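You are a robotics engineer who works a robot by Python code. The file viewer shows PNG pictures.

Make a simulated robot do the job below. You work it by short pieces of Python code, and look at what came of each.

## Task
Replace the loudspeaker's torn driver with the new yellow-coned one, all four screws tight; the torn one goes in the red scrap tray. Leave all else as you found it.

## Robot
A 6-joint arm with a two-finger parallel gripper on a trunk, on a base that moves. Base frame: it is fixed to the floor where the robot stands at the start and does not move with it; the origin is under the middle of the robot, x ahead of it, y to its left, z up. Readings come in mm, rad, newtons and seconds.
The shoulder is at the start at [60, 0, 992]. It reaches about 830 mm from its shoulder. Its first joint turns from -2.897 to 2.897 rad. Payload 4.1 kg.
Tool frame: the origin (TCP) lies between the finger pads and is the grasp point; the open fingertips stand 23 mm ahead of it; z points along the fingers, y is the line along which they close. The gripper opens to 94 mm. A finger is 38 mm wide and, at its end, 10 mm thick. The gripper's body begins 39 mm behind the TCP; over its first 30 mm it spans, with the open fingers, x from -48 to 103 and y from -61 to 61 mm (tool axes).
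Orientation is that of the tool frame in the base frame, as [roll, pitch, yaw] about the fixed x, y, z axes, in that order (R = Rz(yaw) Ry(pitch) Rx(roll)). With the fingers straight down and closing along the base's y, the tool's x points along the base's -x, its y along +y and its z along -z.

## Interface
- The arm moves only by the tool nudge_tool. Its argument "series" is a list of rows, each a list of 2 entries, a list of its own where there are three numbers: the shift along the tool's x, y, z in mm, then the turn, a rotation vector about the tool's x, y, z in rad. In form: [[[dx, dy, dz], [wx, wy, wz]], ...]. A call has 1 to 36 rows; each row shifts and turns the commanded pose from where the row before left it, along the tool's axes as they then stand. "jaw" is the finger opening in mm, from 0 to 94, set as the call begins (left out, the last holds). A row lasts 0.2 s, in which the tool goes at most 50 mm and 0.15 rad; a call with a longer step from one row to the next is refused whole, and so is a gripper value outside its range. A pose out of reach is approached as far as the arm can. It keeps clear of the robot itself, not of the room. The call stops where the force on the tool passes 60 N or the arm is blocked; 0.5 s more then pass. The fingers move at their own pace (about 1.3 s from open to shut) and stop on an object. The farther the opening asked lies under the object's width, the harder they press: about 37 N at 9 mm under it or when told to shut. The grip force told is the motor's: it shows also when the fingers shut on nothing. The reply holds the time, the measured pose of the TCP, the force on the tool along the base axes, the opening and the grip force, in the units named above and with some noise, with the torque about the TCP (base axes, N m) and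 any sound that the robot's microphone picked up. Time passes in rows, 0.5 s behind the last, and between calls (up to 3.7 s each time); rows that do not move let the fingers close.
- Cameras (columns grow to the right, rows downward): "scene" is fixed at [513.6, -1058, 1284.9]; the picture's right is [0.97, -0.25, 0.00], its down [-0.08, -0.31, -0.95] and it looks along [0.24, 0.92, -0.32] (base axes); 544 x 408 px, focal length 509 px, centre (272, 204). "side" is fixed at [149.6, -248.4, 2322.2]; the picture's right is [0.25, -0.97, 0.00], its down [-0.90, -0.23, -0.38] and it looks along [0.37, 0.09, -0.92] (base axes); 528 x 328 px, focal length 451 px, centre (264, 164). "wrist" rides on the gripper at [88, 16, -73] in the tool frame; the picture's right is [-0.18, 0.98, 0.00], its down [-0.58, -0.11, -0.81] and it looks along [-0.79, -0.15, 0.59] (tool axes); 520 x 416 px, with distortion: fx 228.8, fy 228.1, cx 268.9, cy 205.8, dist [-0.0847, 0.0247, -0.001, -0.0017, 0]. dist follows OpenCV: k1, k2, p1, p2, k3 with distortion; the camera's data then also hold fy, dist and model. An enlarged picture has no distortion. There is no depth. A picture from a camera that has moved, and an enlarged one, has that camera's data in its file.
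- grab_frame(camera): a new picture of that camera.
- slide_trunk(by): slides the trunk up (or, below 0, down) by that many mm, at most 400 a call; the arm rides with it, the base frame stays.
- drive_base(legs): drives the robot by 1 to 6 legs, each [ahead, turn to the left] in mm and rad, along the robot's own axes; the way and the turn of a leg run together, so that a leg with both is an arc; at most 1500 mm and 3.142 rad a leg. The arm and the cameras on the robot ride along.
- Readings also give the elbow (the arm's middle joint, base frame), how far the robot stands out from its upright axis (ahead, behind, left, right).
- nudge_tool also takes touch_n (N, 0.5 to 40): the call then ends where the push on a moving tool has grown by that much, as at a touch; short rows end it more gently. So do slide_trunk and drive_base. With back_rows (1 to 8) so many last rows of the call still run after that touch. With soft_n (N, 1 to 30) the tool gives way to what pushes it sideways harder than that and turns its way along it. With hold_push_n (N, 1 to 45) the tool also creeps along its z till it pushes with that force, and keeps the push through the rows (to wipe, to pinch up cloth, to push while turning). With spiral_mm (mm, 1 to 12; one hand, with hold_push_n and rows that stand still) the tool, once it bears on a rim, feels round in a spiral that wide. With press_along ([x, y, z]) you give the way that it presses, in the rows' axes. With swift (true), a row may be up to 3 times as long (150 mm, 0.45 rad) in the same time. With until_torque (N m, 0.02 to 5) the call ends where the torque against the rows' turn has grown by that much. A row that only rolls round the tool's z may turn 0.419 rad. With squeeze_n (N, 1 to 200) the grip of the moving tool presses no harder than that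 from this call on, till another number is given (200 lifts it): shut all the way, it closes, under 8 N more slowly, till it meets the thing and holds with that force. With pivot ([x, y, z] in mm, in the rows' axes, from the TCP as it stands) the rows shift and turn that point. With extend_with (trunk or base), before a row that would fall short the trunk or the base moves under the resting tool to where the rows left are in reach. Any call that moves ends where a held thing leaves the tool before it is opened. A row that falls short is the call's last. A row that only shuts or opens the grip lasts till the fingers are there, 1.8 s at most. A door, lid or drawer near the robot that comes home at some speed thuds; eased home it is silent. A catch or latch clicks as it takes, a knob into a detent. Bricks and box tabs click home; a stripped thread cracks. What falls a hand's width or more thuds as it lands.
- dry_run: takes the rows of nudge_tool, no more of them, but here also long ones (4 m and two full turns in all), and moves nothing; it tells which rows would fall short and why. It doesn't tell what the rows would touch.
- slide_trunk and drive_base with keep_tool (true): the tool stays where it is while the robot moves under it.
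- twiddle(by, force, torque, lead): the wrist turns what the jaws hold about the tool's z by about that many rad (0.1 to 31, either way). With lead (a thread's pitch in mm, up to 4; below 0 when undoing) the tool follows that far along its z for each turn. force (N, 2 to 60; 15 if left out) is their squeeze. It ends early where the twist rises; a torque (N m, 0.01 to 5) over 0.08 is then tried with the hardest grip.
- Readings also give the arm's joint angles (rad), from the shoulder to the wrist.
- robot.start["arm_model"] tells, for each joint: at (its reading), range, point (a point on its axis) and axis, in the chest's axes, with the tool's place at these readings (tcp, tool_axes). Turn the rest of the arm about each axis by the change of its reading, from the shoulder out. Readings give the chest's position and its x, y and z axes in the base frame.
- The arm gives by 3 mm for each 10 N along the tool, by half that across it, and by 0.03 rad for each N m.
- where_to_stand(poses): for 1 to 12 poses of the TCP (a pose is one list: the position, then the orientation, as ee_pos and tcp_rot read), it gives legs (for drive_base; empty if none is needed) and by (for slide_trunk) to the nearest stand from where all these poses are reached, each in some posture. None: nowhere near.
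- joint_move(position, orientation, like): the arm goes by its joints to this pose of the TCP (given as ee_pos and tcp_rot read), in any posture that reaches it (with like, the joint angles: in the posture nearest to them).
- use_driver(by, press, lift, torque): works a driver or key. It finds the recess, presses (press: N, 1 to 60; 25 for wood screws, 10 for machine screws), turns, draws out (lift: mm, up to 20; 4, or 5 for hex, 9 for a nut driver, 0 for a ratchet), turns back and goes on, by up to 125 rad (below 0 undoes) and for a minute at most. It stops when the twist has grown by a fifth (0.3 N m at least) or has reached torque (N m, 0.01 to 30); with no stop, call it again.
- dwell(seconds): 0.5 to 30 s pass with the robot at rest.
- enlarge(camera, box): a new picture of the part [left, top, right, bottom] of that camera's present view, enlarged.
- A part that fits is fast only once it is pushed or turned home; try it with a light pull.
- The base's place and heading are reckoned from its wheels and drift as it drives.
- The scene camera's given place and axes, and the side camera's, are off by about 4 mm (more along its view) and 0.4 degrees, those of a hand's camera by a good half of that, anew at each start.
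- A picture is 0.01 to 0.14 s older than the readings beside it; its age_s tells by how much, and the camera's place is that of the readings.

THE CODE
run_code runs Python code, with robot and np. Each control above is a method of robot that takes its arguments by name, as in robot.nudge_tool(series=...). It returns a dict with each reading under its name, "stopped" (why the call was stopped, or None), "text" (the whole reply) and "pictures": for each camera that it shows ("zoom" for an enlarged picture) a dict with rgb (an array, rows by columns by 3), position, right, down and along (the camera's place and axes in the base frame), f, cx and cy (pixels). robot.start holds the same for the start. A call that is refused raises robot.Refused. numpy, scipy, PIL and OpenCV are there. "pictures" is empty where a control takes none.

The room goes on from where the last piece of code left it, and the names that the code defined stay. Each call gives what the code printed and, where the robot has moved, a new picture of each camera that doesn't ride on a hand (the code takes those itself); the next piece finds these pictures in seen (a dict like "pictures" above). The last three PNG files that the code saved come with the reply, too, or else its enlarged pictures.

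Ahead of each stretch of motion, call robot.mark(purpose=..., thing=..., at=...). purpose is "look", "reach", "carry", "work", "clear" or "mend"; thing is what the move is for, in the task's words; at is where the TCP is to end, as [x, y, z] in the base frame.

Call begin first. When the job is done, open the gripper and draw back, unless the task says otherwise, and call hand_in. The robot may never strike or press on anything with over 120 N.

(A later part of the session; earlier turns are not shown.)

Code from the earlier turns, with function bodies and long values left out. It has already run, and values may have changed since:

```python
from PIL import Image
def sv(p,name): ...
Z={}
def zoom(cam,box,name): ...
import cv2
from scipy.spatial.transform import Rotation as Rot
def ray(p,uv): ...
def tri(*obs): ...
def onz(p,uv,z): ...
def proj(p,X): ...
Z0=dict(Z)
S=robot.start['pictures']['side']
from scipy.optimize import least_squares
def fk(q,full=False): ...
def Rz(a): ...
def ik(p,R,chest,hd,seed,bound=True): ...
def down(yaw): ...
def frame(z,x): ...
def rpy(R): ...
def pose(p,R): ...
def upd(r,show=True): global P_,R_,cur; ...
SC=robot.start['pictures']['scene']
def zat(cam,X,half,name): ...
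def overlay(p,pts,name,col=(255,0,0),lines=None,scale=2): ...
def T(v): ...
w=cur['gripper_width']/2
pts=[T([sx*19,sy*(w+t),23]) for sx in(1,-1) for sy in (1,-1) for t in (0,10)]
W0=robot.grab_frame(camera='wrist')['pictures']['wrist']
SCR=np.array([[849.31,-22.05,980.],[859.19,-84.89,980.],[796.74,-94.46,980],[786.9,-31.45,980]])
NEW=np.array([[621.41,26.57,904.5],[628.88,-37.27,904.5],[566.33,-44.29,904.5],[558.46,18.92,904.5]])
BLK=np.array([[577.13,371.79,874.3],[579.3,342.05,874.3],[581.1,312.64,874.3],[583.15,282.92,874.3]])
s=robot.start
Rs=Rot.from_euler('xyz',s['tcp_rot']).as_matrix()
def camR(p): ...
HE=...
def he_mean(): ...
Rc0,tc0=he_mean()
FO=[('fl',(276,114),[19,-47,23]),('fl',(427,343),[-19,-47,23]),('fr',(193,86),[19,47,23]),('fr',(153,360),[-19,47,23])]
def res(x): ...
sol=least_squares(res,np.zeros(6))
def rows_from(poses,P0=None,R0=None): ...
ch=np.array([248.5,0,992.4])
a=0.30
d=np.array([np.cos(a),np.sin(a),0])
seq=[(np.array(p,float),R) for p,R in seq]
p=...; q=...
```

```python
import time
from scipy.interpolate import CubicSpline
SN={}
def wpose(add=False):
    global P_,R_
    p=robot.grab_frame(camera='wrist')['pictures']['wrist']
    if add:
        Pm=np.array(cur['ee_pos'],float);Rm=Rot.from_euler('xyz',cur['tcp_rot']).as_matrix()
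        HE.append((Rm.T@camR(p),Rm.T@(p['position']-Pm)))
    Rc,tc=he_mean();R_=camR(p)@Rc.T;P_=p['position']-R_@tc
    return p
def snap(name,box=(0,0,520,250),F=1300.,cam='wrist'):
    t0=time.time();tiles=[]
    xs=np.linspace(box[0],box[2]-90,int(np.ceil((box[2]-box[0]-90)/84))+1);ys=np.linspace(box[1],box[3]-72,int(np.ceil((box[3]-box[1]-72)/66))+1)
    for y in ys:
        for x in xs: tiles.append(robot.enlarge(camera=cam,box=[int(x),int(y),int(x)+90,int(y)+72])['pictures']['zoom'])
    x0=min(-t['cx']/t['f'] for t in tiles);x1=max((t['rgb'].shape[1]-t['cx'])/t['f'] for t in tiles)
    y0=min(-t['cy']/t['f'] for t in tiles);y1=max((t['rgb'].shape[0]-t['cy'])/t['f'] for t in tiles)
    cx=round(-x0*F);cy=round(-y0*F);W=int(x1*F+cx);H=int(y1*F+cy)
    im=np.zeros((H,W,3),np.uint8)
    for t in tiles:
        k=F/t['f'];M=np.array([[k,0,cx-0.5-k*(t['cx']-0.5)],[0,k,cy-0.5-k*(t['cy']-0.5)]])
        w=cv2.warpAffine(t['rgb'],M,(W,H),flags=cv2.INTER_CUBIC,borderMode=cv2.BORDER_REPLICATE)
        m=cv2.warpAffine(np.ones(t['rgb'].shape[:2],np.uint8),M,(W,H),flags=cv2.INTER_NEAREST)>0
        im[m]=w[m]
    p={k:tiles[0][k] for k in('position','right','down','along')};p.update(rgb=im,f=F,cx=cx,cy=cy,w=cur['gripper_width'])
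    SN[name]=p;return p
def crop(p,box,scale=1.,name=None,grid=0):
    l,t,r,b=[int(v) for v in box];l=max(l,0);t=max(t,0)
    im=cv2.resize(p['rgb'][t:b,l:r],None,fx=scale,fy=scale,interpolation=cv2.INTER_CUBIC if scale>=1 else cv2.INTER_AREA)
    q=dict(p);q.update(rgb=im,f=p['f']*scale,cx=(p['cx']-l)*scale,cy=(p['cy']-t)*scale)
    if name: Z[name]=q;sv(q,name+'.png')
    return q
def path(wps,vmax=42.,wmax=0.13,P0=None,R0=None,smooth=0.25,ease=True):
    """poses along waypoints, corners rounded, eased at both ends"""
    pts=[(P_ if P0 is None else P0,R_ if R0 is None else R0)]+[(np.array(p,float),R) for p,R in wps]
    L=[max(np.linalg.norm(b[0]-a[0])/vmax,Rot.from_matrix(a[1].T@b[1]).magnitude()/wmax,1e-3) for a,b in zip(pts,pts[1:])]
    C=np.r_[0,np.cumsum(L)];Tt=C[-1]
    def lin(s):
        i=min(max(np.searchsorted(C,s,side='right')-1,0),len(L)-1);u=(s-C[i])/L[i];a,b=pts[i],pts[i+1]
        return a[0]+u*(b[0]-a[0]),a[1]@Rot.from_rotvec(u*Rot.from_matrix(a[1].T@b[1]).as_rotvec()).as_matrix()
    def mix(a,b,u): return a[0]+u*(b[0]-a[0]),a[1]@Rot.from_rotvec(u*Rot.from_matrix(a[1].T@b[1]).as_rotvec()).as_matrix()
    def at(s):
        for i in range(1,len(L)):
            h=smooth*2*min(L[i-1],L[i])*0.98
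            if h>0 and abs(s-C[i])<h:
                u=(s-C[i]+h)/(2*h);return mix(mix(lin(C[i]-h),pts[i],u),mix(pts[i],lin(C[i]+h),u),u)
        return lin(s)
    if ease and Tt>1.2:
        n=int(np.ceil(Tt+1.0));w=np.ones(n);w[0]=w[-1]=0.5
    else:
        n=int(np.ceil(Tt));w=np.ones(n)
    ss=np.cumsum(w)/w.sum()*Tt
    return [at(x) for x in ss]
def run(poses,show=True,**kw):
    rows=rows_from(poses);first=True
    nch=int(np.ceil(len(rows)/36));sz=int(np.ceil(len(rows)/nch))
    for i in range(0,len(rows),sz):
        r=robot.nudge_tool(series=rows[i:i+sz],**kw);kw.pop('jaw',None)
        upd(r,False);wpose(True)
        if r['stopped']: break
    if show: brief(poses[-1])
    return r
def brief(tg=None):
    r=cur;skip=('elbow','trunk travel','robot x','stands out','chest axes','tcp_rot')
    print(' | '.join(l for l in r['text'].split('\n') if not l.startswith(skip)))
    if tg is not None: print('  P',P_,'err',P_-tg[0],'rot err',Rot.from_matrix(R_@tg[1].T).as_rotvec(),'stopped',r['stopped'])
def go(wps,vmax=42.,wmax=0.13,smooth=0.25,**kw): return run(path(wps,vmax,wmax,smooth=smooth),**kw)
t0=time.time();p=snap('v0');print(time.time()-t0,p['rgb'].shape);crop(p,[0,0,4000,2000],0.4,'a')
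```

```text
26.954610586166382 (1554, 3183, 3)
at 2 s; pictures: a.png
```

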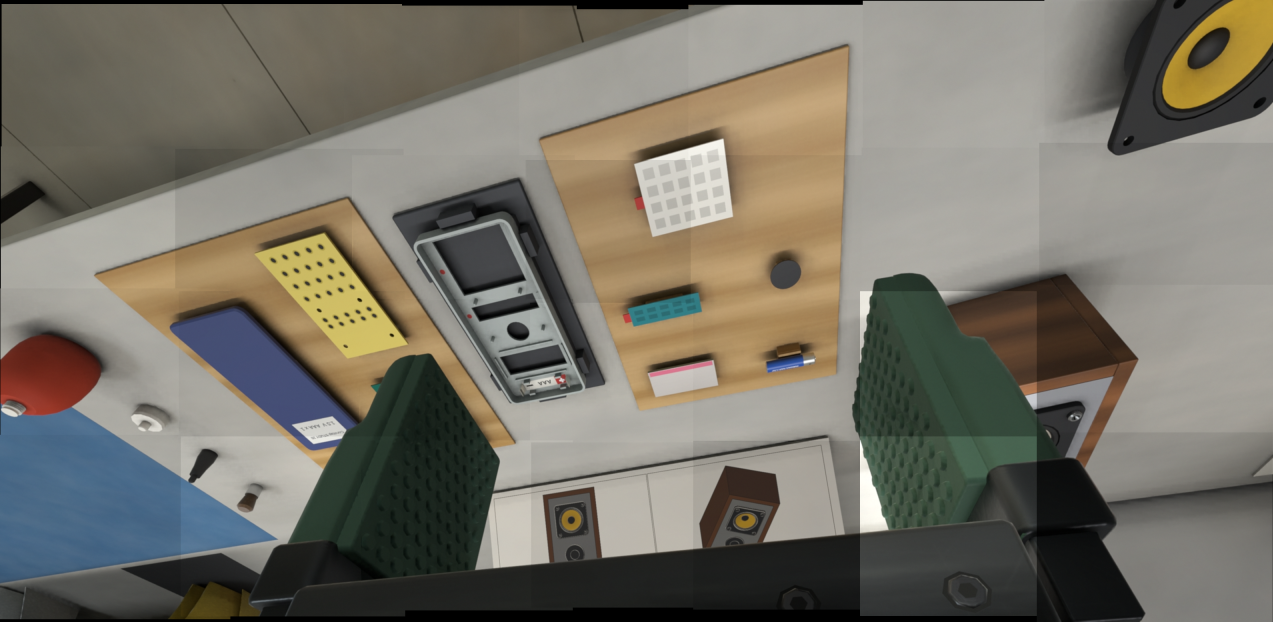

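```python
wpose()
A=P_.copy();B=np.array([630,524,975.]);YE=np.pi+0.252
robot.mark(purpose='reach',thing='screwdriver',at=[630,524,888])
def ln(f): return A+f*(B-A),down(YE*f)
go([ln(0.17)]);snap('v1');crop(SN['v1'],[0,0,4000,2000],0.4,'a')
zat('scene',P_+[0,0,10],48,'cal1');CAL1=(Z['cal1'],P_.copy(),R_.copy())
go([ln(0.58)]);snap('v2');
zat('scene',P_+[0,0,10],45,'cal2');CAL2=(Z['cal2'],P_.copy(),R_.copy())
crop(SN['v1'],[0,0,4000,2000],0.4,'a');crop(SN['v2'],[0,0,4000,2000],0.4,'b')
```

```text
t: 3.5 | ee_pos: [558.1, -166.4, 1145.6] | force: [-0.1, 0.4, -0.1] | ft_torque: [-0.03, 0.02, 0.02] | gripper_width: 93.8 | finger_force: 0.1 | joint angles: [0.586, -0.237, 0.0, 1.861, 0.002, 1.515, -1.164] | joints allow a turn about the tool's z of: [4.014, -1.745] | chest position: [248.6, -0.2, 992.4]
  P [ 558.83 -167.03 1145.88] err [-1.555  1.464 -1.564] rot err [ 0.001 -0.004  0.001] stopped None
t: 6.5 | ee_pos: [594.0, 172.7, 1062.2] | force: [0.6, -0.3, 0.4] | ft_torque: [0.01, -0.02, 0.02] | gripper_width: 93.8 | finger_force: 0.0 | joint angles: [-0.545, -0.11, 0.0, 1.988, 0.002, 1.265, -1.426] | joints allow a turn about the tool's z of: [4.363, -1.571] | chest position: [248.6, -0.2, 992.4]
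  P [ 595.507  172.317 1062.217] err [ 0.734 -1.264 -0.044] rot err [0.003 0.001 0.002] stopped None
at 6 s; pictures: scene, side, cal2.png, a.png, b.png
```

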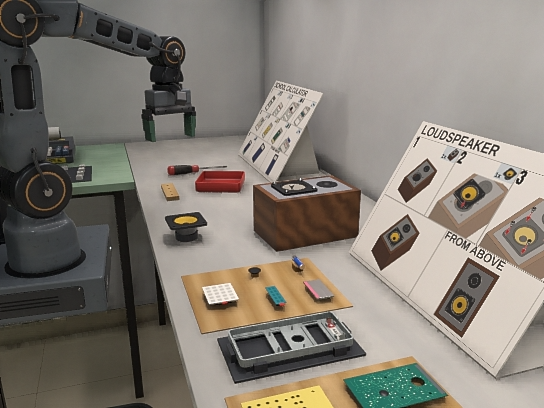

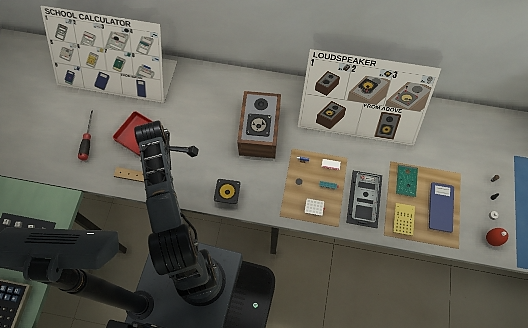

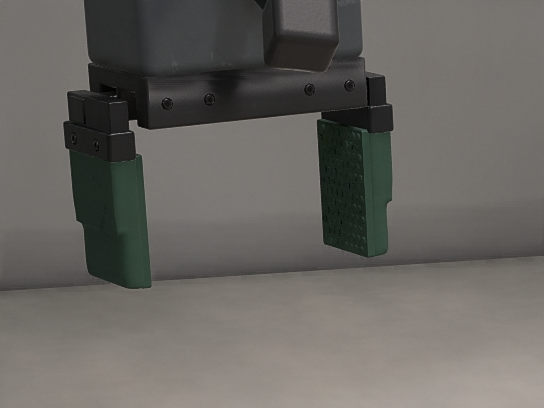

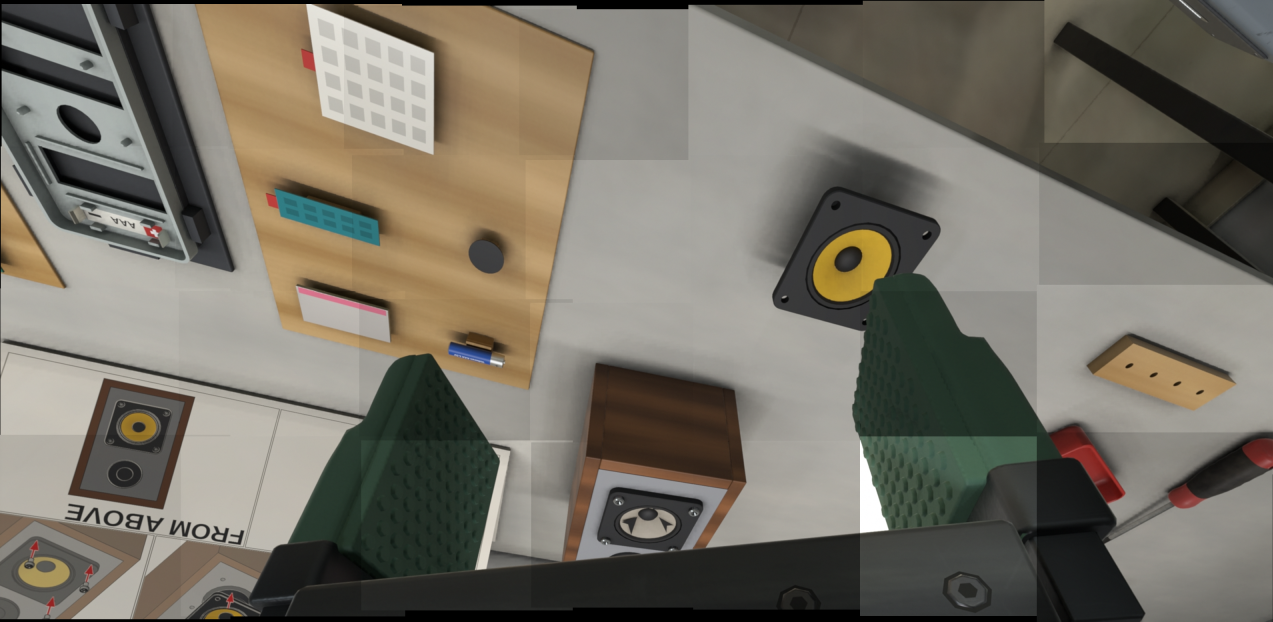

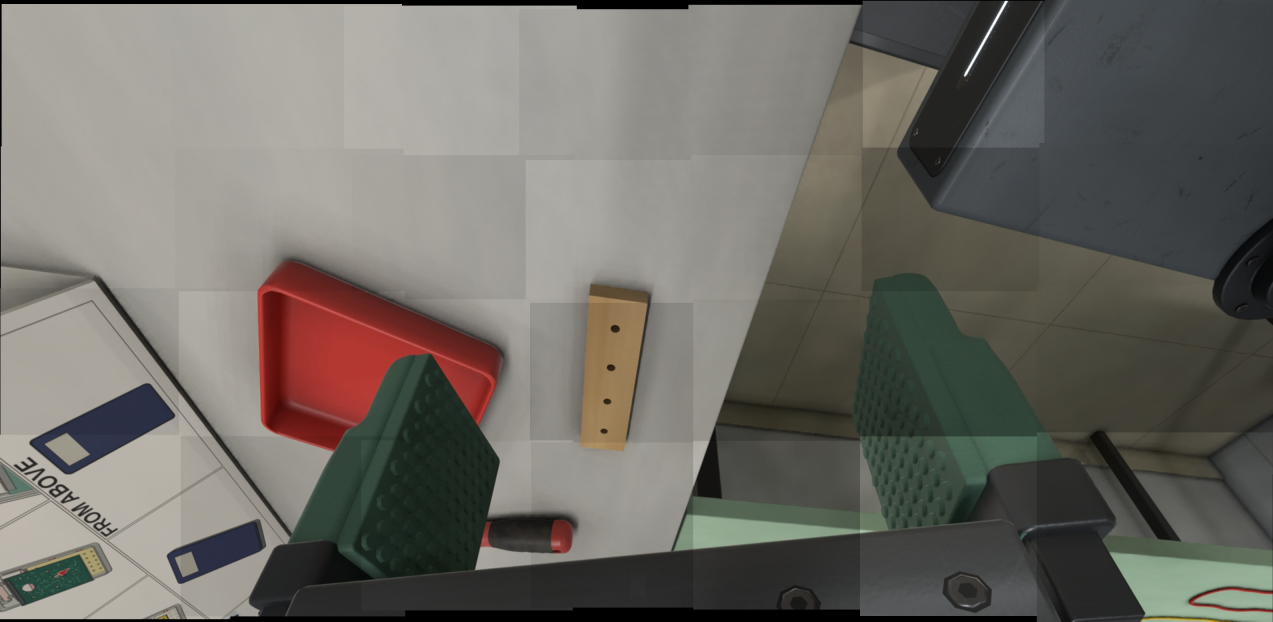

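```python
go([(np.array([634,524,960.]),down(YE))],jaw=60);snap('v3')
zat('scene',P_+[0,0,-30],45,'cal3');CAL3=(Z['cal3'],P_.copy(),R_.copy())
crop(SN['v3'],[0,0,4000,2000],0.4,'a')
print(np.array([h[1] for h in HE]))
```

```text
t: 9.3 | ee_pos: [635.5, 522.5, 959.5] | force: [0.0, 0.0, -0.2] | ft_torque: [-0.01, 0.03, -0.01] | gripper_width: 60.0 | finger_force: 0.1 | joint angles: [-1.012, 0.974, 0.0, 0.707, 0.0, 1.468, -2.381] | joints allow a turn about the tool's z of: [5.236, -0.524] | chest position: [248.6, -0.0, 992.4]
  P [636.426 523.221 959.897] err [ 2.426 -0.779 -0.103] rot err [-0.007  0.003 -0.001] stopped None
[[ 86.938  17.391 -72.077]
 [ 87.039  17.691 -71.777]
 [ 86.656  16.038 -72.286]
 [ 88.1    15.779 -72.024]
 [ 88.651  15.809 -72.468]]
at 9 s; pictures: scene, side, cal3.png, a.png
```

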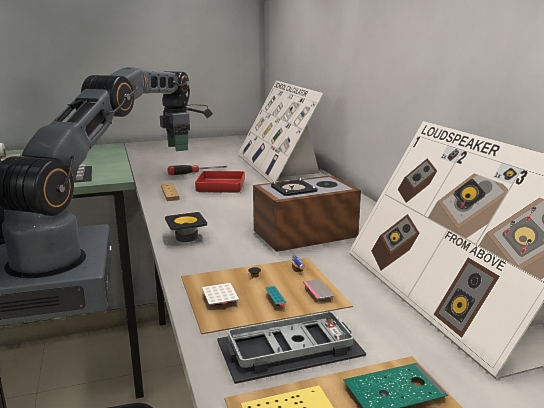

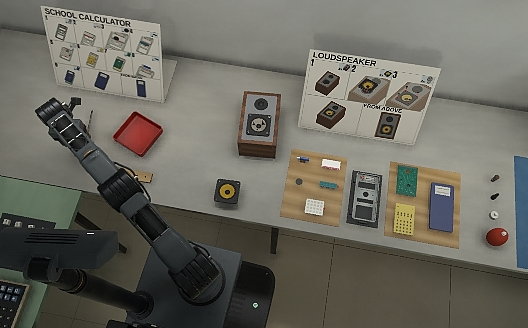

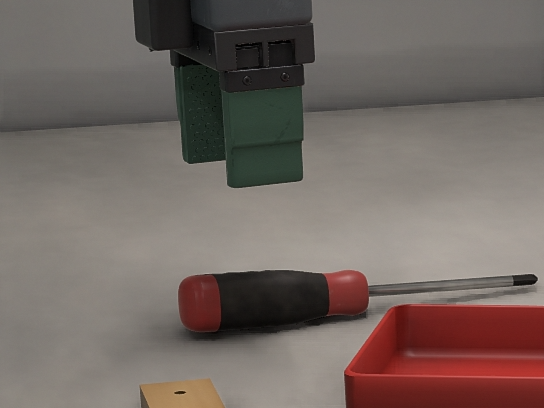

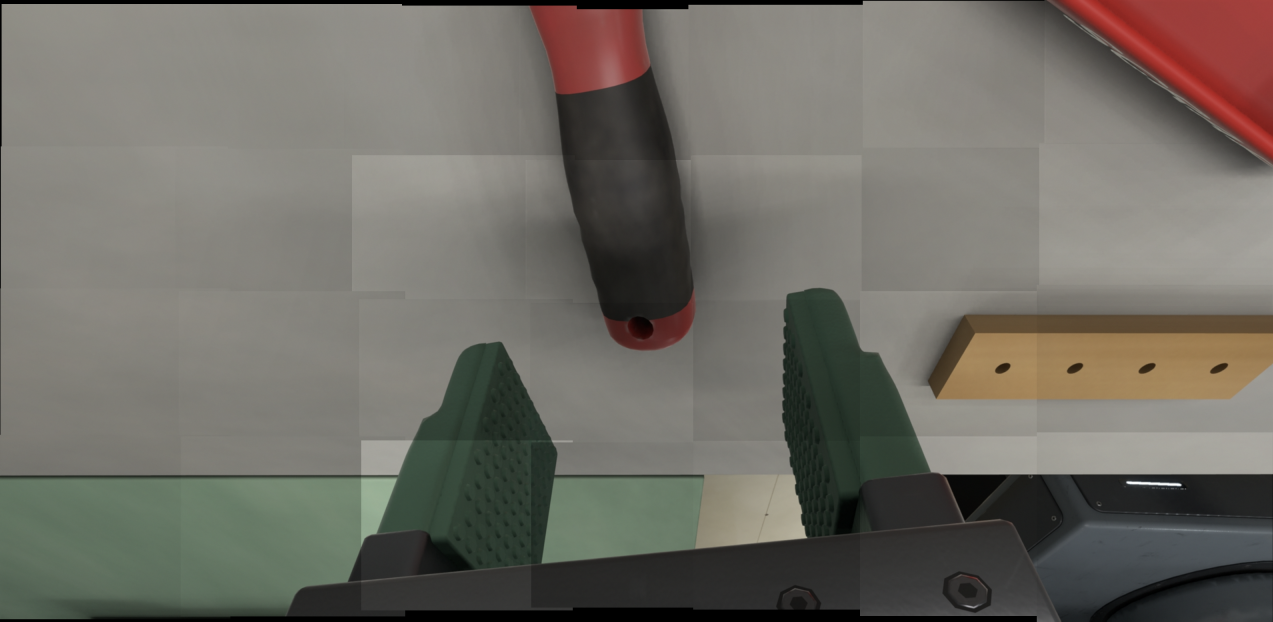

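```python
from scipy import ndimage as ndi
def blob(p,uv,r=22,dark=True):
    u,v=int(round(uv[0])),int(round(uv[1]));g=p['rgb'][v-r:v+r+1,u-r:u+r+1].astype(float).mean(2);g=ndi.gaussian_filter(g,0.7)
    if not dark: g=255-g
    c=g[r//2:-r//2,r//2:-r//2];lo=c.min();hi=np.median(g);m=g<(lo+hi)/2
    lab,n=ndi.label(m);iy,ix=np.unravel_index(c.argmin(),c.shape);mm=ndi.binary_fill_holes(lab==lab[iy+r//2,ix+r//2])
    y,x=ndi.center_of_mass(mm);return np.array([u-r+x+0.5,v-r+y+0.5]),mm.sum()
OBS=[]  # (kind,picture,point,uv,sigma px)
for v,l,r in [('v1',[(1200,392),(1177,383),(1153.5,374.5),(1129.5,365.5)],18),('v2',[(604,431),(607,401),(611,367.5),(615,328.5)],22),('v3',[(1002.5,368),(1075,368),(1147,368),(1219,368)],40)]:
    for i,uv in enumerate(l):
        c,n=blob(SN[v],np.array(uv)*2.5,r);OBS.append(('w',SN[v],'b%d'%i,c,0.7));print(v,i,c,n)
def sheet(items,name,half=40,scale=3,cols=4):
    tiles=[]
    for p,uv in items:
        u,v=int(uv[0]),int(uv[1]);im=np.pad(p['rgb'],((half,half),(half,half),(0,0)))[v:v+2*half,u:u+2*half]
        im=(255*(im/255.)**0.7).astype(np.uint8)
        im=cv2.resize(im,None,fx=scale,fy=scale,interpolation=cv2.INTER_CUBIC)
        cv2.drawMarker(im,(int((uv[0]-u+half)*scale),int((uv[1]-v+half)*scale)),(255,0,0),cv2.MARKER_CROSS,9,1);tiles.append(im)
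    while len(tiles)%cols: tiles.append(tiles[0]*0)
    Image.fromarray(np.vstack([np.hstack(tiles[i:i+cols]) for i in range(0,len(tiles),cols)])).save(name)
cand=[('v0','n2',(1128,140.5)),('v0','n1',(1260,103)),('v1','n2',(835.5,205)),('v1','n1',(784.5,299)),('v1','n3',(927.5,235)),('v0','m0',(848.5,44.5)),('v1','m0',(593.5,51.5)),('v0','m1',(836.5,374.5)),('v1','m1',(528,389)),('v0','c0',(1137,358.5)),('v1','c0',(745,482.5)),('v0','s3',(1075.5,416.5)),('v1','s3',(694,513)),('v1','s2',(620,502)),('v1','s1',(609,531)),('v1','s0',(673,541))]
cand=[(v,n,np.array(uv)*2.5) for v,n,uv in cand]
sheet([(SN[v],uv) for v,n,uv in cand],'a.png')
```

```text
v1 0 [2999.954  980.954] 108
v1 1 [2943.074  959.557] 122
v1 2 [2884.25   937.422] 128
v1 3 [2823.274  914.639] 137
v2 0 [1510.289 1078.056] 171
v2 1 [1518.325 1003.865] 211
v2 2 [1527.469  919.351] 262
v2 3 [1538.128  822.054] 323
v3 0 [2507.018  920.81 ] 674
v3 1 [2687.593  920.776] 670
v3 2 [2867.808  920.882] 672
v3 3 [3047.787  920.908] 666
at 9 s; pictures: a.png
```

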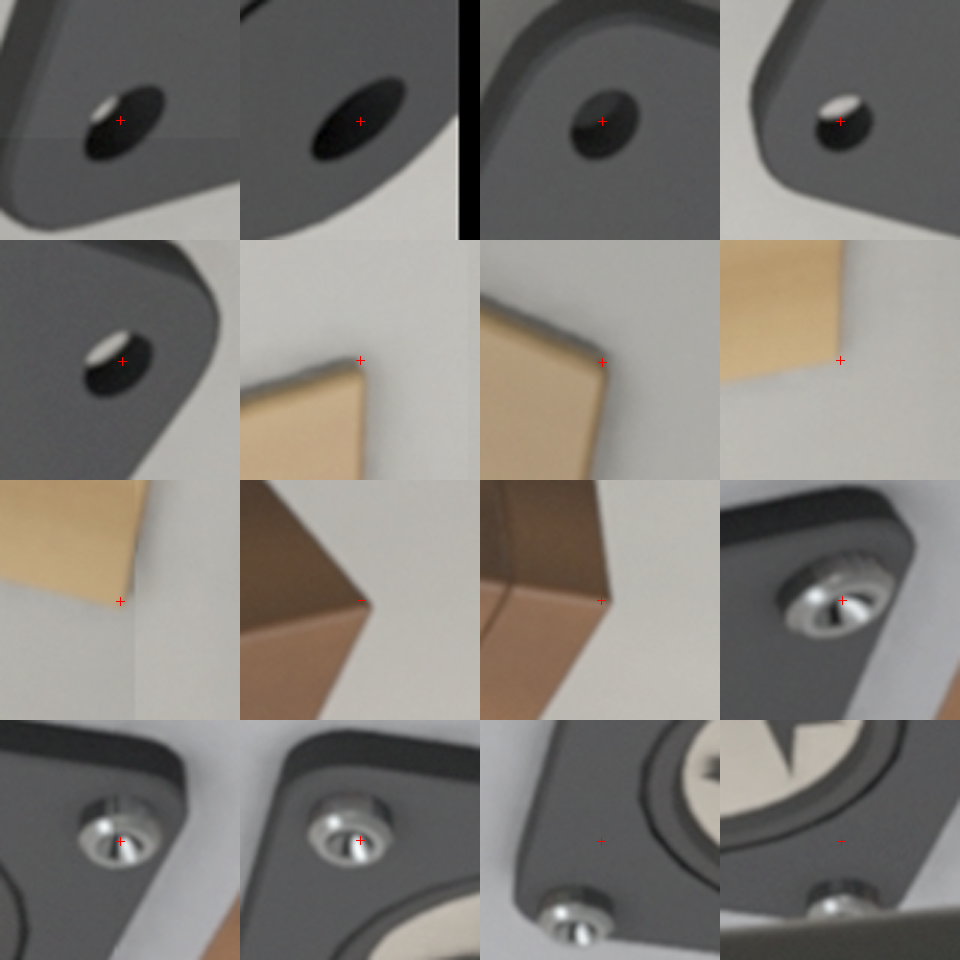

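```python
dd=[(4,3),(-2,-2),(5,4),(4,3),(-2,4),(2,16),(3,12),(0,-1),(3,6),(12,5),(11,1),(-1,10),(0,6),(-10,4),(-25,92),None]
for (v,n,uv),e in zip(cand,dd):
    if e is not None: OBS.append(('w',SN[v],n,np.floor(uv)+np.array(e)/3,1.2))
for i,(a,b) in enumerate([((265.5,264),(69,192.5)),((296,269),(76.5,208.5)),((326,274.5),(84,224.5)),((356.5,280),(92.5,241.5))]):
    OBS.append(('side',Z0['a'],'b%d'%i,blob(Z0['a'],a,8)[0],0.4));OBS.append(('scene',Z0['b'],'b%d'%i,blob(Z0['b'],b,9)[0],0.4))
for i,(a,b) in enumerate([((206.5,95),(358.5,134)),((319,109),(410,203)),((301,215.5),(190.5,233)),((187,202),(149,161))]):
    OBS.append(('side',Z0['e'],'n%d'%i,a,0.8));OBS.append(('scene',Z0['c'],'n%d'%i,b,0.8))
for i,(a,b) in enumerate([((175.5,67),(305,116.5)),((356,81.5),(385.5,162)),((339,243),(222,185)),((155,228),(148.5,136))]):
    OBS.append(('side',Z['g'],'s%d'%i,a,1));OBS.append(('scene',Z0['d'],'s%d'%i,b,1.2))
OBS.append(('side',Z['h'],'c0',(181,226),1));OBS.append(('scene',Z['i'],'c0',(55,89),1))
FOB=[(Z['fl'],(276,114),(1,-47),3),(Z['fl'],(428,343),(-1,-47),3),(Z['fr'],(193,86),(1,47),3),(Z['fr'],(153,360),(-1,47),6),
     (SN['v3'],(501.5*2.5,341*2.5),(1,-30),3),(SN['v3'],(558*2.5,452*2.5),(-1,-30),3),(SN['v3'],(786*2.5,293*2.5),(1,30),3)]
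def pj(p,Rw,tw,X):
    c=Rw.T@(X-tw);return np.array([p['cx']+p['f']*c[0]/c[2],p['cy']+p['f']*c[1]/c[2]])
DIST=[('b0','b1',30,.1),('b1','b2',30,.1),('b2','b3',30,.1)]
def BA(sp=0.4,sr=0.0015,usef=True,verbose=True,extra=None):
    global CALX,PTS,POSEC
    Rc0,tc0=he_mean()
    names=sorted({o[2] for o in OBS});keys=sorted({tuple(o[1]['position']) for o in OBS if o[0]=='w'})
    X0=[tri(*[(o[1],o[3]) for o in OBS if o[2]==n])[0] for n in names];CR=[camR(o[1]) for o in OBS]
    n0=21;n1=n0+6*len(keys)
    def f(x):
        out=[];X=dict(zip(names,x[n1:].reshape(-1,3)));D={k:(x[6*i:6*i+3],Rot.from_rotvec(x[6*i+3:6*i+6]).as_matrix()) for i,k in enumerate(['w','scene','side'])}
        E={k:(x[n0+6*i:n0+6*i+3],Rot.from_rotvec(x[n0+6*i+3:n0+6*i+6]).as_matrix()) for i,k in enumerate(keys)}
        for (k,p,n,uv,sg),R in zip(OBS,CR):
            t=p['position']+R@D[k][0];R=R@D[k][1]
            if k=='w': e=E[tuple(p['position'])];t=t+e[0];R=e[1]@R
            out+=list((pj(p,R,t,X[n])-uv)/sg)
        for p,uv,(sx,y),sg in FOB:
            out+=list((pj(p,Rc0@D['w'][1],tc0+Rc0@D['w'][0],np.array([sx*(19+x[18]),y+np.sign(y)*x[19],23+x[20]]))-uv)/sg*(1 if usef else 1e-3))
        out+=[(np.linalg.norm(X[a]-X[b])-L)/sg for a,b,L,sg in DIST]
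        if extra: out+=extra(X)
        return np.r_[out,x[:3]/3,x[3:6]/0.005,x[6:9]/8,x[9:12]/0.008,x[12:15]/8,x[15:18]/0.008,x[18:21]/[0.7,0.7,0.4],(x[n0:n1].reshape(-1,6)/([sp]*3+[sr]*3)).ravel()]
    s=least_squares(f,np.r_[np.zeros(n1),np.ravel(X0)],x_scale='jac');x=s.x
    sd=np.sqrt(np.diag(np.linalg.inv(s.jac.T@s.jac)))
    CALX=x[:21];PTS=dict(zip(names,x[n1:].reshape(-1,3)));POSEC={k:x[n0+6*i:n0+6*i+6] for i,k in enumerate(keys)}
    print('cost',2*s.cost,'dof',len(s.fun)-len(x),'he tool',Rc0@x[:3],'rot mrad',x[3:6]*1e3,'sd',sd[:3],sd[3:6]*1e3,'fing',x[18:21])
    if verbose:
        print('scene',x[6:12],'side',x[12:18]);print(x[n0:n1].reshape(-1,6)*[1,1,1,1e3,1e3,1e3])
        for i,n in enumerate(names): print(n,PTS[n],sd[n1+3*i:n1+3*i+3])
        print('fing res',s.fun[2*len(OBS):2*len(OBS)+2*len(FOB)])
    return s
BA(0.02,0.0001,False,False);BA(0.02,0.0001,True,False);BA(usef=False,verbose=False);s_=BA()
```

```text
cost 65725.58841601656 dof 78 he tool [ -6.374 -38.613  -0.763] rot mrad [-98.91   91.768 -27.133] sd [0.435 2.229 1.724] [1.555 1.622 0.386] fing [-0.001  0.    -0.   ]
cost 72225.93255017005 dof 78 he tool [ 5.287 -2.494 -1.997] rot mrad [-55.097   1.244 -17.247] sd [0.191 0.376 0.801] [1.339 0.944 0.325] fing [1.84  2.708 0.023]
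cost 60533.93922166207 dof 78 he tool [ 12.618 -39.09    5.271] rot mrad [-108.74    61.39   -12.261] sd [0.773 2.26  1.758] [2.358 2.059 1.507] fing [-0.  0.  0.]
cost 63323.13172799293 dof 78 he tool [ 6.771 -3.425  1.502] rot mrad [-81.674  25.137  -3.832] sd [0.243 0.467 0.857] [2.315 1.614 1.334] fing [ 1.82   1.873 -0.05 ]
scene [  41.688 -104.267   39.076   -0.087   -0.026    0.092] side [229.88   45.768 103.72    0.049  -0.159  -0.027]
[[-17.416   5.612  -3.106 -32.342 -16.927 -26.126]
 [ 18.598  -6.752  -0.4    -6.963  21.948  22.09 ]
 [  1.244   1.042  -0.734  -4.706  -5.11   -5.651]
 [ -2.706   0.514   4.307 -10.55   14.19   -1.383]]
b0 [587.742 376.232 882.728] [0.548 0.521 0.915]
b1 [590.041 346.146 882.871] [0.517 0.528 0.908]
b2 [592.371 315.992 883.119] [0.49  0.538 0.906]
b3 [594.711 285.87  883.444] [0.469 0.546 0.91 ]
c0 [757.309 -10.318 978.64 ] [1.045 0.974 1.297]
m0 [ 628.846 -185.478  739.149] [1.639 0.773 3.918]
m1 [1015.328 -147.977  708.153] [8.869 1.914 8.182]
n0 [632.877  11.706 937.002] [0.6   0.845 1.132]
n1 [633.489 -15.675 921.893] [0.624 0.75  1.183]
n2 [585.802 -93.105 966.98 ] [0.626 0.679 1.254]
n3 [570.87   -9.465 948.091] [0.523 0.847 1.221]
s0 [863.013 -16.107 980.738] [1.386 1.095 1.569]
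s1 [870.842 -80.094 989.026] [1.484 0.955 1.496]
s2 [808.143 -94.629 993.61 ] [1.245 0.846 1.356]
s3 [799.538 -34.574 989.73 ] [1.141 0.904 1.318]
fing res [ 2.831 -4.068  4.63  -2.208  4.071  3.63  -2.339  3.273  2.732 -2.194  3.557 -1.132  7.601  3.229]
at 9 s; pictures: none, as the robot has not moved
```

```python
OBS=[(k,p,({'n2':'n1','n1':'n0'}.get(n,n) if p is SN['v0'] else n),uv,sg) for k,p,n,uv,sg in OBS]
BA(0.02,0.0001,False,False);BA(0.02,0.0001,True,False);BA(usef=False,verbose=False);s_=BA()
```

```text
cost 77.3658287481578 dof 78 he tool [-5.586 -0.967 -0.283] rot mrad [-8.283 -0.003 -3.096] sd [0.486 2.216 1.707] [1.663 1.629 0.344] fing [-0.  0. -0.]
cost 89.41975533786957 dof 78 he tool [-5.42  -1.069 -0.378] rot mrad [-8.786  0.115 -3.027] sd [0.19  0.372 0.819] [1.307 0.939 0.327] fing [-0.512  0.364  0.003]
cost 17.816315026422373 dof 78 he tool [-5.464 -0.915 -0.996] rot mrad [-5.444 -0.449 -1.565] sd [0.78  2.245 1.752] [2.693 2.131 1.533] fing [-0.  0. -0.]
cost 26.342088100141183 dof 78 he tool [-5.457 -1.072 -1.156] rot mrad [-4.888 -0.835 -0.447] sd [0.247 0.472 0.901] [2.459 1.616 1.339] fing [-0.532  0.557  0.005]
scene [ 5.481  4.169 -5.873 -0.004  0.006  0.002] side [ 2.214 -0.992  5.48   0.002  0.     0.004]
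[[-0.156  0.048 -0.006  0.189  0.578  0.721]
 [ 0.185 -0.078 -0.02  -0.852 -0.735 -0.3  ]
 [-0.185  0.129  0.126  0.918  0.747  0.378]
 [ 0.138 -0.075 -0.083  0.076 -0.479  0.342]]
b0 [589.425 375.497 862.181] [0.536 0.519 1.022]
b1 [591.187 345.545 862.106] [0.509 0.525 1.011]
b2 [593.    315.599 862.087] [0.485 0.534 1.005]
b3 [594.809 285.65  862.058] [0.467 0.542 1.006]
c0 [756.458  -5.159 959.378] [0.926 0.873 1.327]
m0 [ 573.727 -196.88   852.762] [0.943 0.562 2.493]
m1 [ 826.077 -181.587  853.538] [2.945 0.904 3.258]
n0 [631.885  27.162 893.843] [0.56  0.688 1.121]
n1 [639.022 -36.636 893.989] [0.623 0.623 1.168]
n2 [575.626 -43.69  893.676] [0.576 0.641 1.209]
n3 [568.369  19.892 893.635] [0.511 0.702 1.152]
s0 [861.423 -22.619 969.839] [1.156 0.918 1.591]
s1 [871.075 -85.856 969.9  ] [1.248 0.836 1.542]
s2 [808.015 -95.23  969.387] [1.072 0.756 1.396]
s3 [798.432 -31.975 969.592] [0.971 0.79  1.356]
fing res [ 0.174 -1.118 -0.514 -0.253  0.035 -0.112 -1.145  1.677  0.258 -0.169 -0.251  0.057  0.314  0.759]
at 9 s; pictures: none, as the robot has not moved
```

```python
BA(0.25,0.0007,verbose=False)
def fix(p):
    if p.get('fixed'): return p
    i=1 if np.linalg.norm(p['position']-SC['position'])<1 else 2 if np.linalg.norm(p['position']-S['position'])<1 else 0
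    R=camR(p);t=p['position']+R@CALX[6*i:6*i+3];R=R@Rot.from_rotvec(CALX[6*i+3:6*i+6]).as_matrix()
    q=dict(p);q.update(position=t,right=R[:,0],down=R[:,1],along=R[:,2],fixed=True);return q
L_,M_=fix(Z['l']),fix(Z['m'])
tip,e1=tri((L_,(283,18)),(M_,(488,178)));neck,e2=tri((L_,(256,158)),(M_,(283,192)));butt,e3=tri((L_,(227,309)),(M_,(55,208)))
print(tip,neck,butt,e1,e2,e3,np.arctan2(*(tip-butt)[[1,0]]))
V3=fix(SN['v3']);V2=fix(SN['v2']);V1=fix(SN['v1'])
def mid(p,a,b,z):
    o,d1=ray(p,np.array(a)*2.5);_,d2=ray(p,np.array(b)*2.5);d=d1+d2;d/=np.linalg.norm(d);t=(z-o[2])/d[2];return o+t*d,t*np.linalg.norm(d1-d2)
for a,b,z in [((556,93),(651,67),865),((565,172),(677,148),866),((603,314),(694,292),868)]: print(mid(V3,a,b,z))
for p,uv in [(V3,(705,475)),(V3,(1200,474.5)),(V2,(861,5)),(V2,(716,426)),(V2,(672,550)),(V1,(695,6)),(V1,(1272,283))]: print('edge',onz(p,np.array(uv)*2.5,850))
for p,uv in [(V3,(703,478)),(V3,(695,548))]: print('green',onz(p,np.array(uv)*2.5,850))
for uv in [(250,245),(383,267),(374,300),(241,277)]: print('blk',onz(fix(Z0['a']),uv,862))
for a,b in [((318,41),(488,117)),((420,100),(463,180)),((340,199),(218,176)),((237,134),(262,114))]:
    print('tray',tri((fix(Z0['a']),a),(fix(Z0['b']),b)))
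C3=fix(Z['cal3']);crop(C3,[170,250,400,350],5,'a')
crop(V3,[1250,0,1850,950],1.0,'b');Z['b']['rgb']=(255*(Z['b']['rgb']/255.)**0.55).astype(np.uint8);sv(Z['b'],'b.png')
overlay(C3,[T([sx*19,sy*(30+t),23]) for sx in(1,-1) for sy in (1,-1) for t in (0,10)]+[tip,neck,butt],'c.png')
```

```text
cost 32.00256643612052 dof 78 he tool [-5.436 -1.079 -0.99 ] rot mrad [-5.741 -0.428 -1.45 ] sd [0.213 0.423 0.866] [1.941 1.26  0.867] fing [-0.517  0.514  0.002]
[798.361 568.722 857.051] [700.592 543.738 863.011] [599.404 517.771 869.439] [0.236 0.236] [0.292 0.292] [0.431 0.431] 0.2507041109126938
(array([674.545, 538.453, 865.   ]), np.float64(25.244383442703416))
(array([656.829, 533.661, 866.   ]), np.float64(32.45543835855306))
(array([613.441, 523.318, 868.   ]), np.float64(32.70494461034189))
edge [497.895 485.144 850.   ]
edge [515.037 208.52  850.   ]
edge [521.318 123.546 850.   ]
edge [505.109 363.497 850.   ]
edge [493.813 550.851 850.   ]
edge [ 535.95  -153.372  850.   ]
edge [506.371 319.06  850.   ]
green [495.19  485.876 850.   ]
green [419.807 480.535 850.   ]
blk [604.035 397.204 862.   ]
blk [613.557 265.996 862.   ]
blk [579.779 263.009 862.   ]
blk [571.103 393.487 862.   ]
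tray (array([822.296, 403.83 , 880.105]), array([0.83, 0.83]))
tray (array([783.857, 283.347, 880.466]), array([0.504, 0.504]))
tray (array([663.249, 322.587, 880.94 ]), array([0.453, 0.453]))
tray (array([703.162, 443.65 , 880.65 ]), array([1.499, 1.499]))
at 9 s; pictures: a.png, b.png, c.png
```

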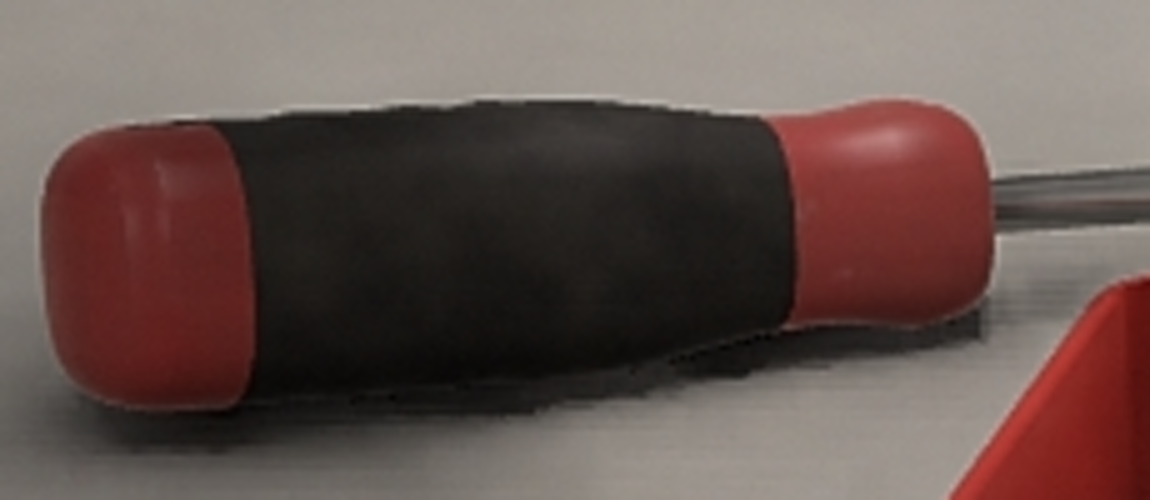

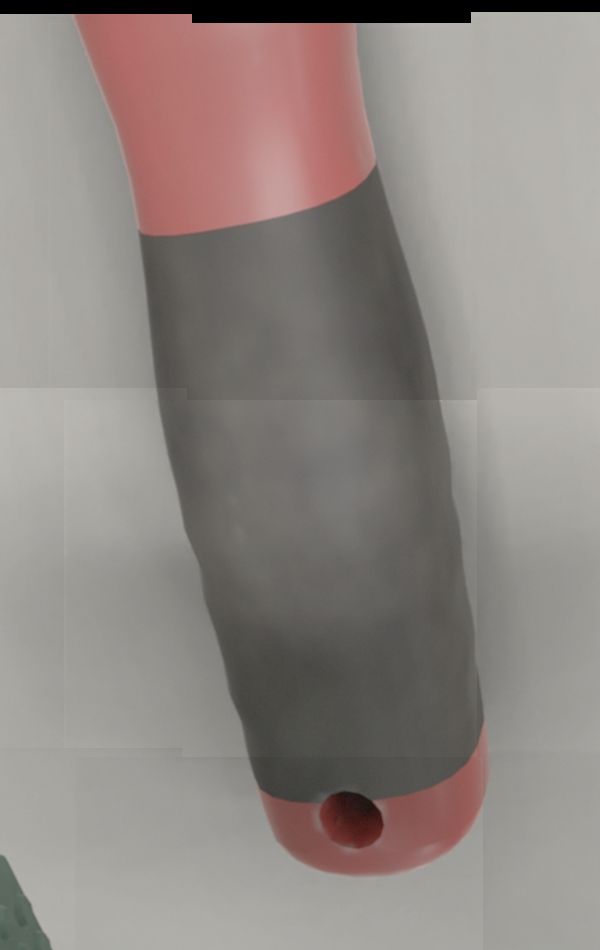

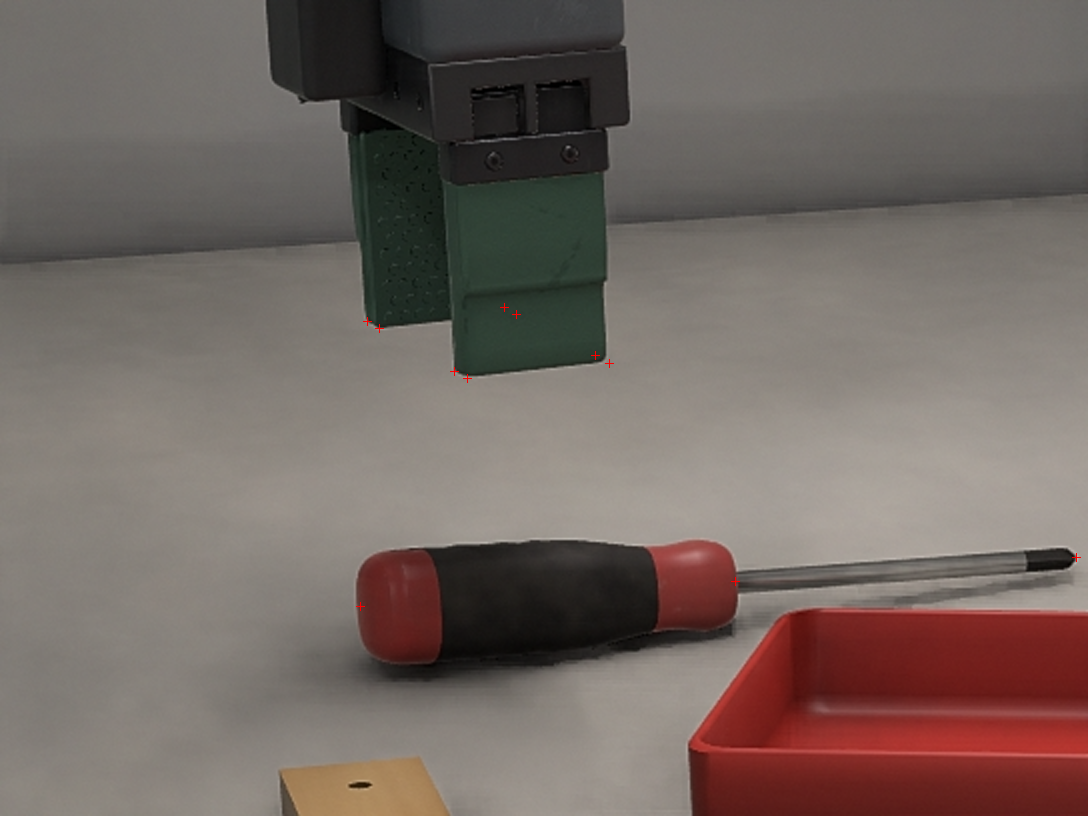

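```python
SD_HOME=np.array([646,531.3,877.]);SD_YAW=np.pi+0.248
SD0=dict(tip=tip,neck=neck,butt=butt)
robot.mark(purpose='reach',thing='screwdriver',at=list(SD_HOME))
go([(SD_HOME,down(SD_YAW))],vmax=25)
p=zoom('wrist',[170,60,400,230],'a');zat('scene',P_+[0,0,0],45,'b')
```

```text
t: 10.7 | ee_pos: [645.7, 530.4, 876.9] | force: [0.0, 0.4, 0.0] | ft_torque: [-0.03, -0.01, -0.03] | gripper_width: 60.0 | finger_force: 0.0 | joint angles: [-1.007, 1.087, 0.0, 0.744, 0.003, 1.309, -2.386] | joints allow a turn about the tool's z of: [5.236, -0.524] | chest position: [248.7, -0.0, 992.4]
  P [644.887 531.491 876.898] err [-1.113  0.191 -0.102] rot err [ 0.003  0.001 -0.   ] stopped None
at 11 s; pictures: scene, side, a.png, b.png
```

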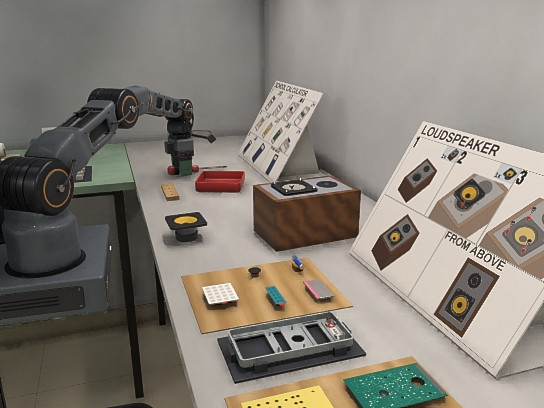

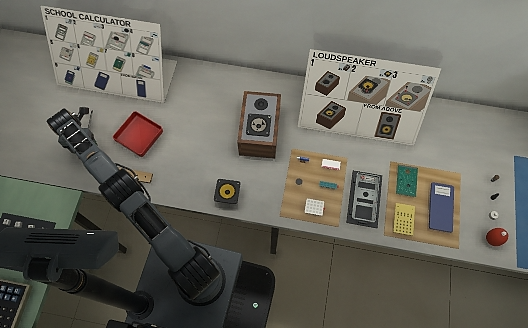

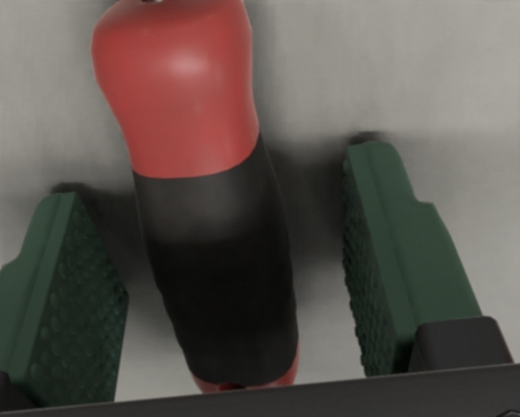

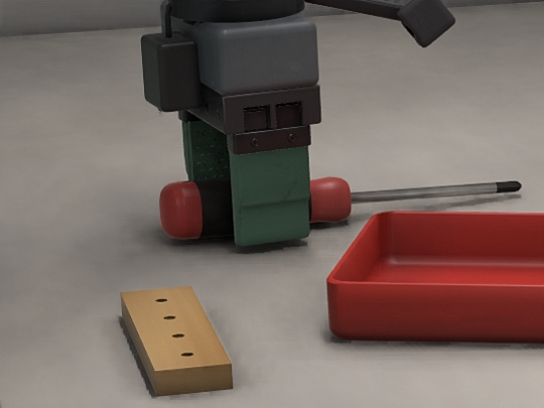

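```python
ZR=[[0,0,0],[0,0,0]]
def grip(jaw,n=1,show=True,**kw):
    r=robot.nudge_tool(series=[ZR]*n,jaw=jaw,**kw);upd(r,False);wpose(True)
    if show: brief();print('  P',P_)
    return r
grip(0)
assert 26<cur['gripper_width']<36
SD_EDGE=np.array([518.5,416.5,877.])
robot.mark(purpose='carry',thing='screwdriver',at=list(SD_EDGE))
Rd=down(SD_YAW)
go([(SD_HOME+[0,0,40],Rd),(SD_EDGE+[0,0,40],Rd),(SD_EDGE+[0,0,7],Rd)],vmax=28)
zoom('wrist',[170,60,400,230],'a');zat('scene',P_+[40,0,0],55,'b')
```

```text
t: 12.0 | ee_pos: [645.5, 530.4, 876.9] | force: [-0.4, 0.0, 0.3] | mean force: [0.09, 0.22, -0.15] | ft_torque: [0.01, 0.02, -0.03] | gripper_width: 32.7 | finger_force: 36.6 | joint angles: [-1.007, 1.087, 0.0, 0.744, 0.003, 1.311, -2.384] | joints allow a turn about the tool's z of: [5.236, -0.524] | chest position: [248.7, 0.1, 992.4]
  P [644.762 531.4   876.865]
t: 14.4 | ee_pos: [517.8, 416.1, 881.4] | force: [0.5, 0.7, -0.9] | ft_torque: [-0.02, 0.05, -0.01] | gripper_width: 32.7 | finger_force: 36.8 | joint angles: [-1.103, 0.508, 0.0, 1.756, 0.005, 0.876, -2.29] | joints allow a turn about the tool's z of: [5.236, -0.698] | chest position: [248.7, -0.0, 992.4]
  P [517.811 416.397 883.433] err [-0.689 -0.103 -0.567] rot err [ 0.003  0.003 -0.001] stopped None
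at 14 s; pictures: scene, side, a.png, b.png
```

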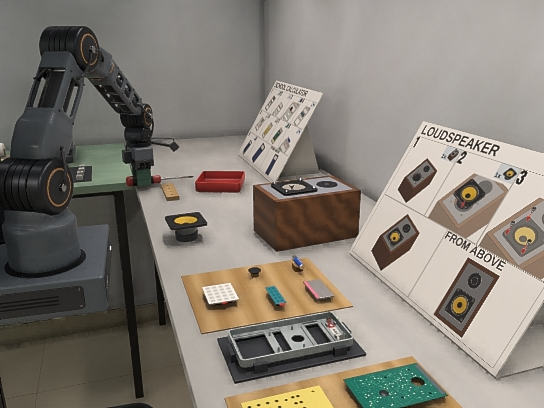

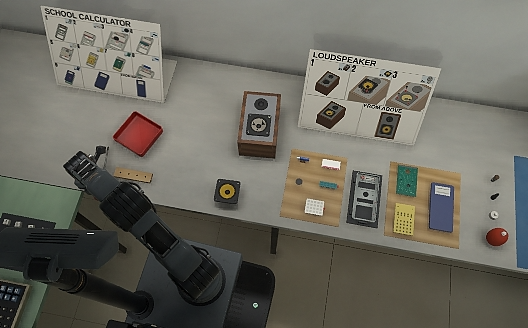

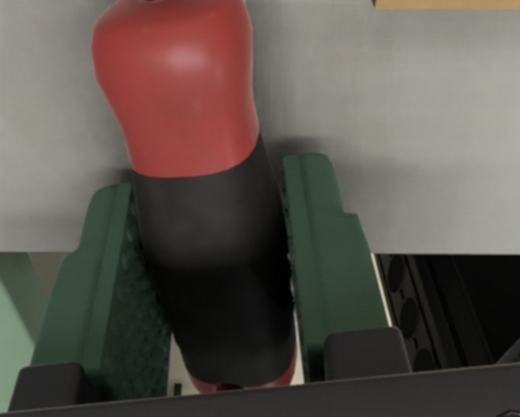

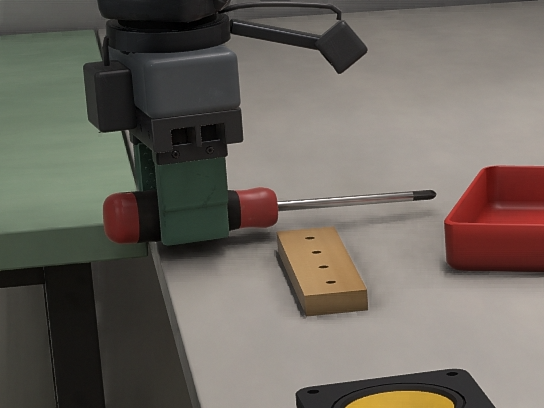

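```python
go([(SD_EDGE+[0,0,-1.5],Rd)],vmax=2.5,touch_n=2.5)
grip(52,n=2)
zoom('wrist',[170,60,400,230],'a');zat('scene',P_+[40,0,0],55,'b')
```

```text
t: 16.1 | ee_pos: [516.5, 416.9, 876.2] | force: [0.0, -0.3, 0.9] | ft_torque: [-0.02, 0.01, 0.02] | gripper_width: 32.7 | finger_force: 37.0 | joint angles: [-1.11, 0.52, 0.0, 1.759, -0.007, 0.86, -2.278] | joints allow a turn about the tool's z of: [5.236, -0.698] | chest position: [248.6, -0.1, 992.4] | stopped in row 5: the force on the tool changed by as much as was asked; the commanded pose now lies on the row's line, as far along as the tool got
  P [517.451 418.503 876.436] err [-1.049  2.003  0.936] rot err [ 0.001 -0.005 -0.001] stopped stopped in row 5: the force on the tool changed by as much as was asked; the commanded pose now lies on the row's line, as far along as the tool got
t: 17.1 | ee_pos: [518.5, 416.4, 876.9] | force: [-0.1, -1.1, 0.2] | mean force: [0.38, 0.06, -0.18] | ft_torque: [0.01, -0.01, -0.01] | gripper_width: 51.8 | finger_force: 0.0 | joint angles: [-1.108, 0.52, 0.0, 1.758, -0.007, 0.86, -2.279] | joints allow a turn about the tool's z of: [5.236, -0.698] | chest position: [248.6, -0.0, 992.4]
  P [517.738 416.211 877.183]
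at 17 s; pictures: scene, side, a.png, b.png
```

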